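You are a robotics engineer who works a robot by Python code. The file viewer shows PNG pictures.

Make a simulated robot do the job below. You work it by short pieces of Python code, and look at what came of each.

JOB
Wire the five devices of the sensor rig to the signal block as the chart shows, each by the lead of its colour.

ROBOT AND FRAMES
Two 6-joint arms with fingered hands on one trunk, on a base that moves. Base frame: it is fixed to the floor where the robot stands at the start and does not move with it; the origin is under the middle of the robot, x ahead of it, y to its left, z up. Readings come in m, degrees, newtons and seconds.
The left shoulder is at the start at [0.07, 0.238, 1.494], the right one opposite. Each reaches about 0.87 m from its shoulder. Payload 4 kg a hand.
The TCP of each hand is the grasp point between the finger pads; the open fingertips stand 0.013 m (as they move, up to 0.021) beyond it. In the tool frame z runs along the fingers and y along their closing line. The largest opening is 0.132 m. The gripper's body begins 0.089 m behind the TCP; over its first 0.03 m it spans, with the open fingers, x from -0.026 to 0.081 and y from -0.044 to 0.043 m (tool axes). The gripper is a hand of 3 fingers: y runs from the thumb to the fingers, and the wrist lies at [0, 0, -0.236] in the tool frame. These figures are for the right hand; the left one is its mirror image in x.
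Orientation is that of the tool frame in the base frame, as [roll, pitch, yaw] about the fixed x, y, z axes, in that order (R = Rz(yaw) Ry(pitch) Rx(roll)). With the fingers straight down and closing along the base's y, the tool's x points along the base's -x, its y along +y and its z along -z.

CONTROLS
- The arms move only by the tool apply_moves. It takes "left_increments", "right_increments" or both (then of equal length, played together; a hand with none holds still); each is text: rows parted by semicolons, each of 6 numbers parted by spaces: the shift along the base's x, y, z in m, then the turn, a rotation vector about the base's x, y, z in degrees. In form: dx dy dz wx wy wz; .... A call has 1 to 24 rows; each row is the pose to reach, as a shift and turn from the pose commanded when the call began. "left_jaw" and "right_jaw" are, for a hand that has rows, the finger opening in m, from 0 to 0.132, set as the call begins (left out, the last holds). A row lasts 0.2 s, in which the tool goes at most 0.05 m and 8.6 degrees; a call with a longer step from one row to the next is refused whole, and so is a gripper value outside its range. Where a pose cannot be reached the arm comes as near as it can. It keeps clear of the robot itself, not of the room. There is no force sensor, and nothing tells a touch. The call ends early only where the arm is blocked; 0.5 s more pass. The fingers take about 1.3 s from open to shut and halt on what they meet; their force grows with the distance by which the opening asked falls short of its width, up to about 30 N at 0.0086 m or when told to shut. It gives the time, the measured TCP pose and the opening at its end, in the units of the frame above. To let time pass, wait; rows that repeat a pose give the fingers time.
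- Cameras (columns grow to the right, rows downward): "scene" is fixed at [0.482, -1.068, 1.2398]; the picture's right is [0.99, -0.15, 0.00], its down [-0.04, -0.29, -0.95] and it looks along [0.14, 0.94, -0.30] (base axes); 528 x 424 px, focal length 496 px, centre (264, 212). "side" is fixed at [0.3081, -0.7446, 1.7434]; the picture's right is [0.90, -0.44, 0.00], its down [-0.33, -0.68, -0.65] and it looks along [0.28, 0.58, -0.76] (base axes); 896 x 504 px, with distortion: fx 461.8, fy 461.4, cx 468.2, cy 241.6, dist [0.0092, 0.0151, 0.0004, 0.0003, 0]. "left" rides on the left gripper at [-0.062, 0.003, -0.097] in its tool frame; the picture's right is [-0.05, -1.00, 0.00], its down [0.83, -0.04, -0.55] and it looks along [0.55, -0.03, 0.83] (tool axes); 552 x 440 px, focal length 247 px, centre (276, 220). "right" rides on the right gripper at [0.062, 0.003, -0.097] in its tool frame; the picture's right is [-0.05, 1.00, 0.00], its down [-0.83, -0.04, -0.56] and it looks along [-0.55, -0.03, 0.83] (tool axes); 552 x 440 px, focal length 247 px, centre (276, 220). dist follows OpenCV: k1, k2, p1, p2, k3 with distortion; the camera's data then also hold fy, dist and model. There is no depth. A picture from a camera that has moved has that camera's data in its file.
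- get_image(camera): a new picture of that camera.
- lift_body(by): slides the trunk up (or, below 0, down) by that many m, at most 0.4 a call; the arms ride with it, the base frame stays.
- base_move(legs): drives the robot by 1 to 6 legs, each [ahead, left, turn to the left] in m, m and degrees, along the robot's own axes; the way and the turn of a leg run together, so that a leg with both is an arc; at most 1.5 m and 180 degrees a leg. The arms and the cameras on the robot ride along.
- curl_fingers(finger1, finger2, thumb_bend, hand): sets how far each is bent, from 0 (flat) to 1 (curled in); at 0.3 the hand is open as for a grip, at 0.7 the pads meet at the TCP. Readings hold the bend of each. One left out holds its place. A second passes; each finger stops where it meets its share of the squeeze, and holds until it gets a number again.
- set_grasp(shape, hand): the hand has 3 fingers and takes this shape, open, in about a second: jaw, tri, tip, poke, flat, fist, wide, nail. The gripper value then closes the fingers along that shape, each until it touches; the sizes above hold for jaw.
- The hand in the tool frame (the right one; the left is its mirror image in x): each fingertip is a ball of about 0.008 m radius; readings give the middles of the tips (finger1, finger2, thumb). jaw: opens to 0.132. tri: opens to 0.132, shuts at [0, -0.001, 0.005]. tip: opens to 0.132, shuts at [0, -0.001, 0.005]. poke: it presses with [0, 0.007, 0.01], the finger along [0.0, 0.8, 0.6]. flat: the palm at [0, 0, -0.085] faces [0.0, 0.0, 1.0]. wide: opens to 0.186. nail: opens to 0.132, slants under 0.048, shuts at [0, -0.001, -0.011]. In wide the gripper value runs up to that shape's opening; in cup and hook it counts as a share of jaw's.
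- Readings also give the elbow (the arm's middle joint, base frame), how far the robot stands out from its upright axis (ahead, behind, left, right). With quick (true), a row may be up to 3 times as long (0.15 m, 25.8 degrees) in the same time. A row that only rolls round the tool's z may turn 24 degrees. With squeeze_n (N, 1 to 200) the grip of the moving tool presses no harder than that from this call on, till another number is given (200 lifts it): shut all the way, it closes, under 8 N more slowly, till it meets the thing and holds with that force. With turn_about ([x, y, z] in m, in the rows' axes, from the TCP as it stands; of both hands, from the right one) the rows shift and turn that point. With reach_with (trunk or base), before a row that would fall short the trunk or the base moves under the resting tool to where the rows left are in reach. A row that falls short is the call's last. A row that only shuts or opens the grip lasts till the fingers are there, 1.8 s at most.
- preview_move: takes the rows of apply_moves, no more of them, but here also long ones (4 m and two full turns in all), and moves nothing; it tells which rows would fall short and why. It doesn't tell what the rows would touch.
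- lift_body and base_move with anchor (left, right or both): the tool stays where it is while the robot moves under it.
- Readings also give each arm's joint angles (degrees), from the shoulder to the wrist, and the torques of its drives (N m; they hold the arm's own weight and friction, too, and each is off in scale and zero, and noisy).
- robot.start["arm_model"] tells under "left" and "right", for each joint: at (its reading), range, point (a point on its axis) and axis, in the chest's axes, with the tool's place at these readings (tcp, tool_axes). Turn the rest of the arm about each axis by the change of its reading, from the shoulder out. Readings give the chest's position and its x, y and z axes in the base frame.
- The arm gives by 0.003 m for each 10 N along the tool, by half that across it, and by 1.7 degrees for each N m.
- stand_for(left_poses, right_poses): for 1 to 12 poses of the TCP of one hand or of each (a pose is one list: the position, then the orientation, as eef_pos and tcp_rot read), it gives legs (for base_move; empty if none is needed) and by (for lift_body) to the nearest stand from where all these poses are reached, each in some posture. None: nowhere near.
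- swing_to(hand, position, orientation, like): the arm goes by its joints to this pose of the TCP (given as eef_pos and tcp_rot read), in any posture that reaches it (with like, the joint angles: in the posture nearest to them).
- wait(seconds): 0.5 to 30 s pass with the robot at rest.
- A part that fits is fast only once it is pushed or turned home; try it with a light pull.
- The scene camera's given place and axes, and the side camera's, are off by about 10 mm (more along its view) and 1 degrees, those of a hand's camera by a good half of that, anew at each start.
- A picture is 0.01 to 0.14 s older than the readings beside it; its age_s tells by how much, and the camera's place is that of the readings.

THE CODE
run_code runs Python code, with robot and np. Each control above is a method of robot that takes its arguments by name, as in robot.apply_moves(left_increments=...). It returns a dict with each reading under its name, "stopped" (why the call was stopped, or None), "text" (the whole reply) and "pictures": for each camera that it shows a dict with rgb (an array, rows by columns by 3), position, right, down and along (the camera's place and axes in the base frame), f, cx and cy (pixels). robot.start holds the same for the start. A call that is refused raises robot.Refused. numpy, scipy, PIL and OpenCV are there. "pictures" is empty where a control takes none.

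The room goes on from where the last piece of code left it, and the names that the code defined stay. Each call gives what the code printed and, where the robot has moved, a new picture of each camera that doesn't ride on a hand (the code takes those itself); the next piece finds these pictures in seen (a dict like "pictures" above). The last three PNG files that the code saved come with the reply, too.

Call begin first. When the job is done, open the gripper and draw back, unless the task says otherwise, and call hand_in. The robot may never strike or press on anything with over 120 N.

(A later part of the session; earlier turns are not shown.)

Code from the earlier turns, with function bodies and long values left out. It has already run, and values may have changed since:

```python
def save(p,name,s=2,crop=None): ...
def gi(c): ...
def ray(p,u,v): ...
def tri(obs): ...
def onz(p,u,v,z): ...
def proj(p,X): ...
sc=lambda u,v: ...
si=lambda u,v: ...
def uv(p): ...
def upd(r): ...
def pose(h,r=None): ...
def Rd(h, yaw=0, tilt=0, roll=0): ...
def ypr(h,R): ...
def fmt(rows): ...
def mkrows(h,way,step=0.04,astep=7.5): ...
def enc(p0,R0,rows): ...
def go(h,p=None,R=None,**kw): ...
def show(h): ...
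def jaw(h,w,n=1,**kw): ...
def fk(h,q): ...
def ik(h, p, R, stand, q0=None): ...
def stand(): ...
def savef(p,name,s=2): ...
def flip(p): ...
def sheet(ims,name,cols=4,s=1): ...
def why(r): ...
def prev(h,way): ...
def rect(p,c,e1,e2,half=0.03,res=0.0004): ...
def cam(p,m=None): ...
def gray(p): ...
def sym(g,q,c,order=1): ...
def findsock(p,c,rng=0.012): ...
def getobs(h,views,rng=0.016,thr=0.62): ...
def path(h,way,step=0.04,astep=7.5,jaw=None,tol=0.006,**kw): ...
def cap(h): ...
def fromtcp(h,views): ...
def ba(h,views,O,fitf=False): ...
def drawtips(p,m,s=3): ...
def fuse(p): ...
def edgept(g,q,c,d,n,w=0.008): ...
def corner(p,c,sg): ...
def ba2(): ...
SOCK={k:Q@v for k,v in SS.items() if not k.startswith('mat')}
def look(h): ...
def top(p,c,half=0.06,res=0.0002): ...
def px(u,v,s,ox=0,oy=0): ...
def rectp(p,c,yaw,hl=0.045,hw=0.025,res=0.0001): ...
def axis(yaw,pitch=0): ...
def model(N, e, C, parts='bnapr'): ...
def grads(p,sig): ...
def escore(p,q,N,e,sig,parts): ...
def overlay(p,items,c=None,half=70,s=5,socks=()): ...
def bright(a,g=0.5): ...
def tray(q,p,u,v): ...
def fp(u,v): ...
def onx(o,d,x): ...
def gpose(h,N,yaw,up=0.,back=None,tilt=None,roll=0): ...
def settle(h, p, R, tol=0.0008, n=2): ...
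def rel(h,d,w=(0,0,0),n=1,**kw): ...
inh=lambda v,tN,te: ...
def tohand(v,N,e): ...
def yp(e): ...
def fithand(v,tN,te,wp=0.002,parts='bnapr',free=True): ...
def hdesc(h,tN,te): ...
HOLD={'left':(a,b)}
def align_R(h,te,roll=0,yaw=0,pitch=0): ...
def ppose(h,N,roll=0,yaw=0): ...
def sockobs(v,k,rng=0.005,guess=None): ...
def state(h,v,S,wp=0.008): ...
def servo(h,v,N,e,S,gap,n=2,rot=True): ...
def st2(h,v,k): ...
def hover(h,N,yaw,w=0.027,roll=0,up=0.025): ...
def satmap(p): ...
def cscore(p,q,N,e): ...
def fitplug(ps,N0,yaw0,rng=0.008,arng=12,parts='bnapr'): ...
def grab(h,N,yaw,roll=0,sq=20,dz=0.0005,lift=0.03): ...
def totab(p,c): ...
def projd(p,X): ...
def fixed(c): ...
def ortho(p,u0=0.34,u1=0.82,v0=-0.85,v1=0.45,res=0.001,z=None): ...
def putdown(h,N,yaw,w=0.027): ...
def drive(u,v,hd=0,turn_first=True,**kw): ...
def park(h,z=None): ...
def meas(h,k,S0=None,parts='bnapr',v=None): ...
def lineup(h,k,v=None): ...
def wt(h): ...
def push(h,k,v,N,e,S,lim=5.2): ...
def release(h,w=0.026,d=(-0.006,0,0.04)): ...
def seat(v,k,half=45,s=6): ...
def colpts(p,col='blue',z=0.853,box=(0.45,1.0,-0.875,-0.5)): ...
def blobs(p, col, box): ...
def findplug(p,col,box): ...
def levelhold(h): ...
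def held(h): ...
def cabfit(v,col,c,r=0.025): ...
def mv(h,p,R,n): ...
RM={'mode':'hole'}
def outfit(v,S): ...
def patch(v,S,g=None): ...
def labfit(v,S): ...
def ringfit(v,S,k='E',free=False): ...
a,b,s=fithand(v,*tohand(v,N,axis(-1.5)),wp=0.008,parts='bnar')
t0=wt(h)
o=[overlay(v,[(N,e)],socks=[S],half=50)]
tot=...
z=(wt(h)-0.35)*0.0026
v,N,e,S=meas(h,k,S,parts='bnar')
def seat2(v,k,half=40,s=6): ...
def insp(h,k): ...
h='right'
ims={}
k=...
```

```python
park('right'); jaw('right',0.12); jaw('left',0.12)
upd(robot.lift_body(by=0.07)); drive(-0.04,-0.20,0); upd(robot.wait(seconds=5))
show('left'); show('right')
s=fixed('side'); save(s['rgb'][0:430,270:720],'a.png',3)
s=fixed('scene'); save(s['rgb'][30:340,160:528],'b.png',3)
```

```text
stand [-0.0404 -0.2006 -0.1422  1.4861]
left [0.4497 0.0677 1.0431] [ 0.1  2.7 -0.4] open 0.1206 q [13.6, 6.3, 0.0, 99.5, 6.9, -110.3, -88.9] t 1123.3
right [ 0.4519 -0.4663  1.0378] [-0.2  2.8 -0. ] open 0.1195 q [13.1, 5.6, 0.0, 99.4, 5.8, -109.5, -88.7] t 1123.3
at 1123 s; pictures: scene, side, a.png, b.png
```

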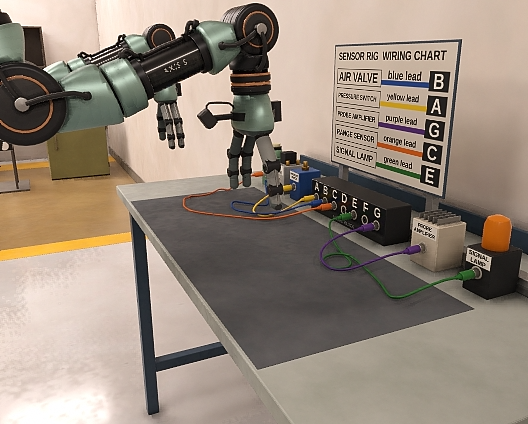

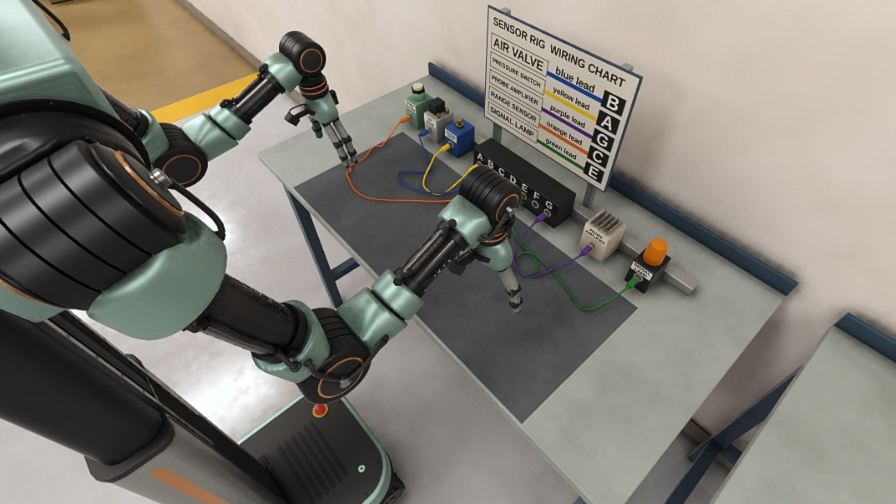

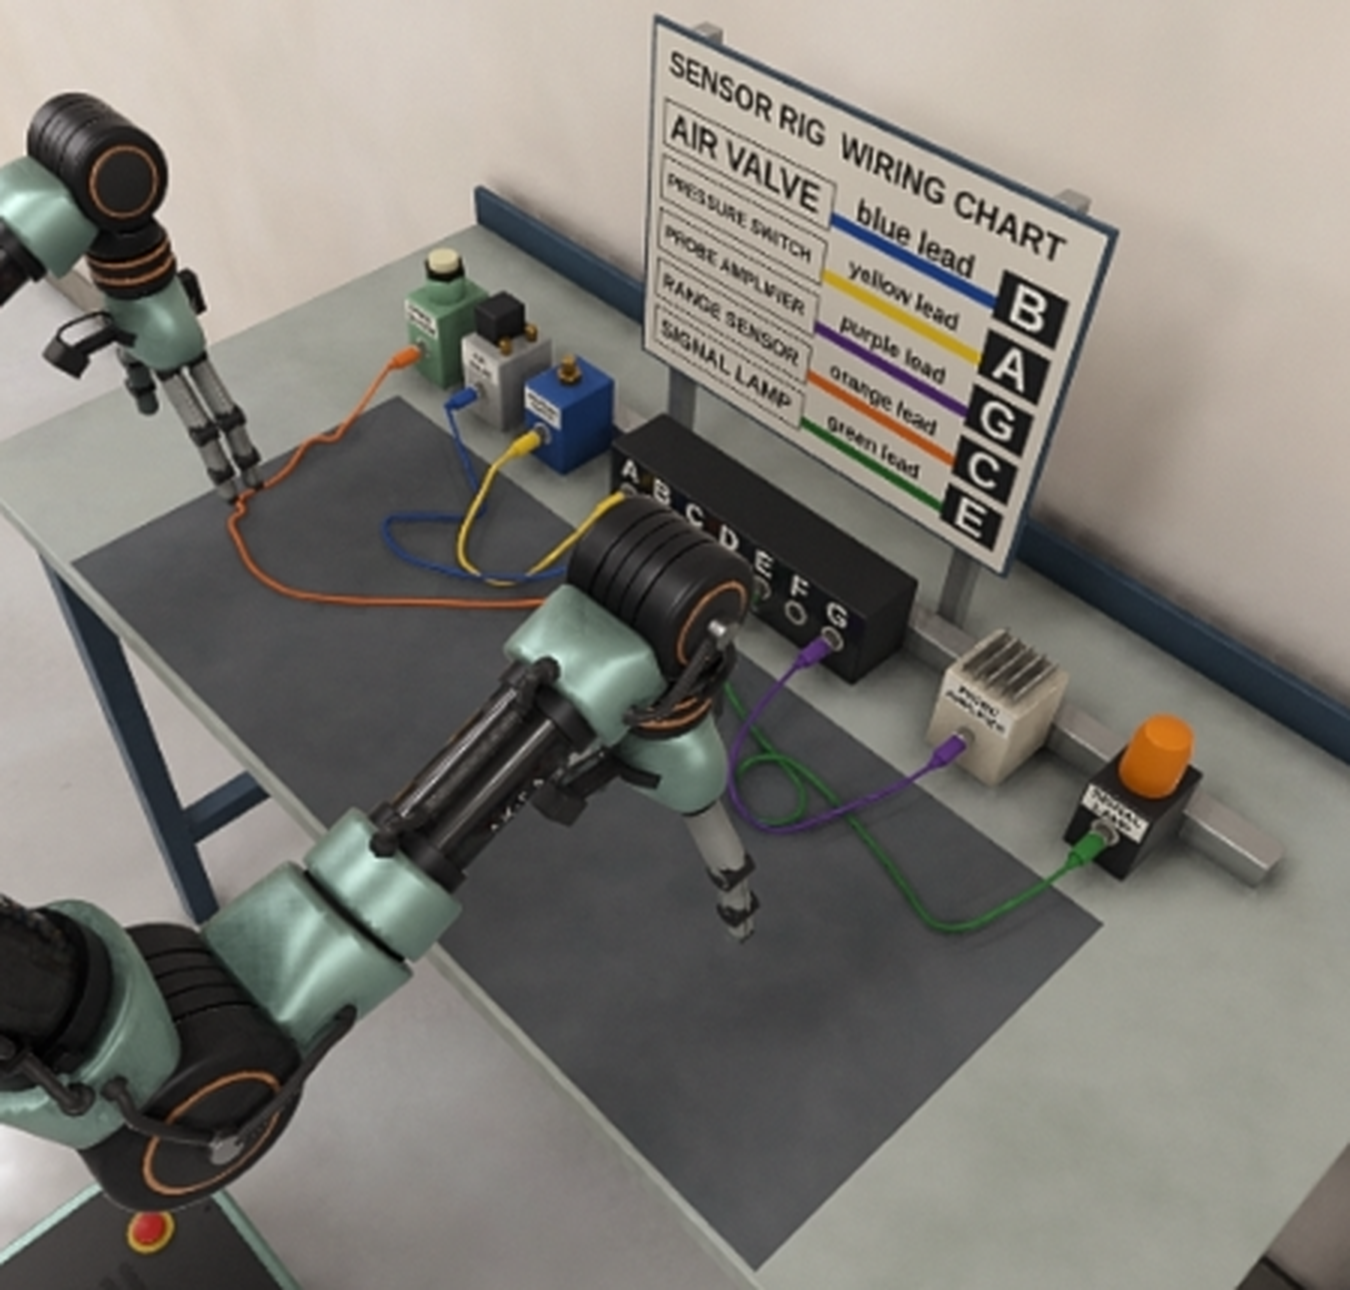

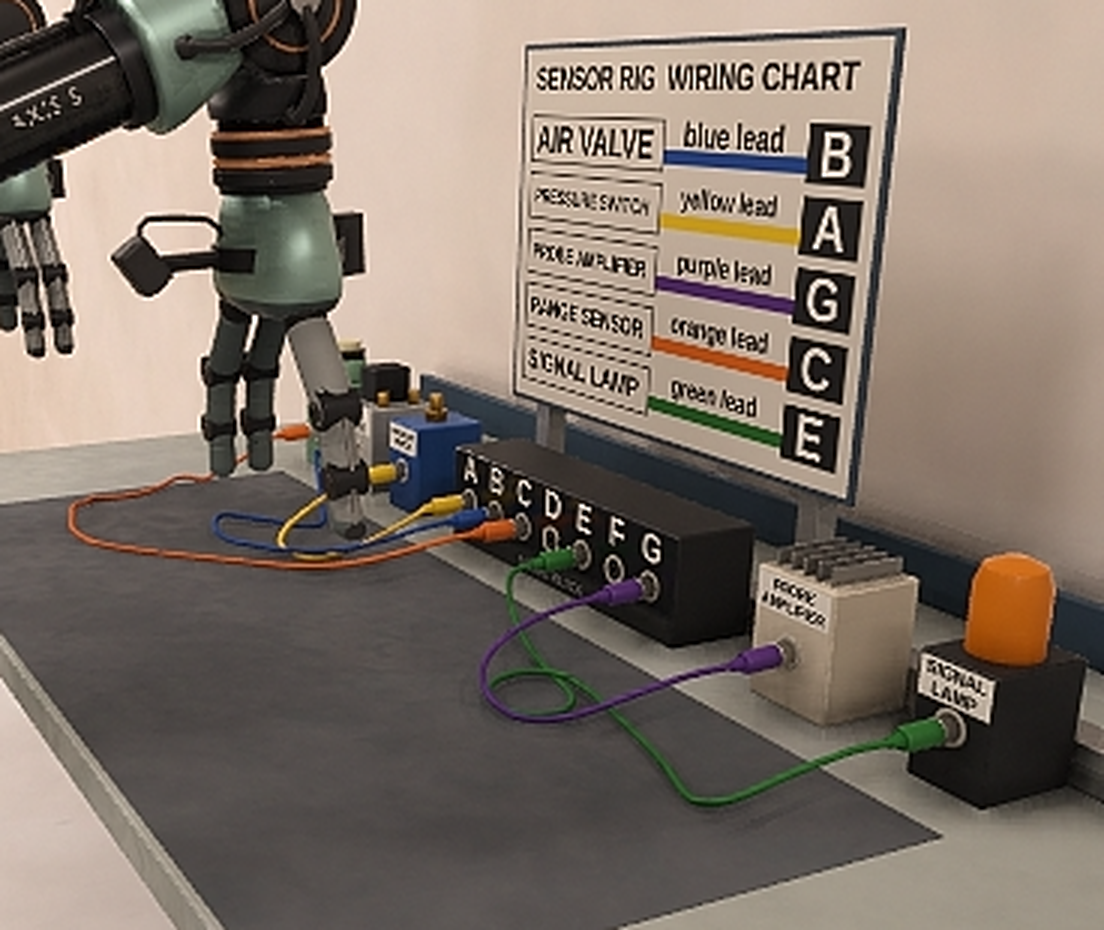

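Request:
hand_in()

```text
Handed in.
```

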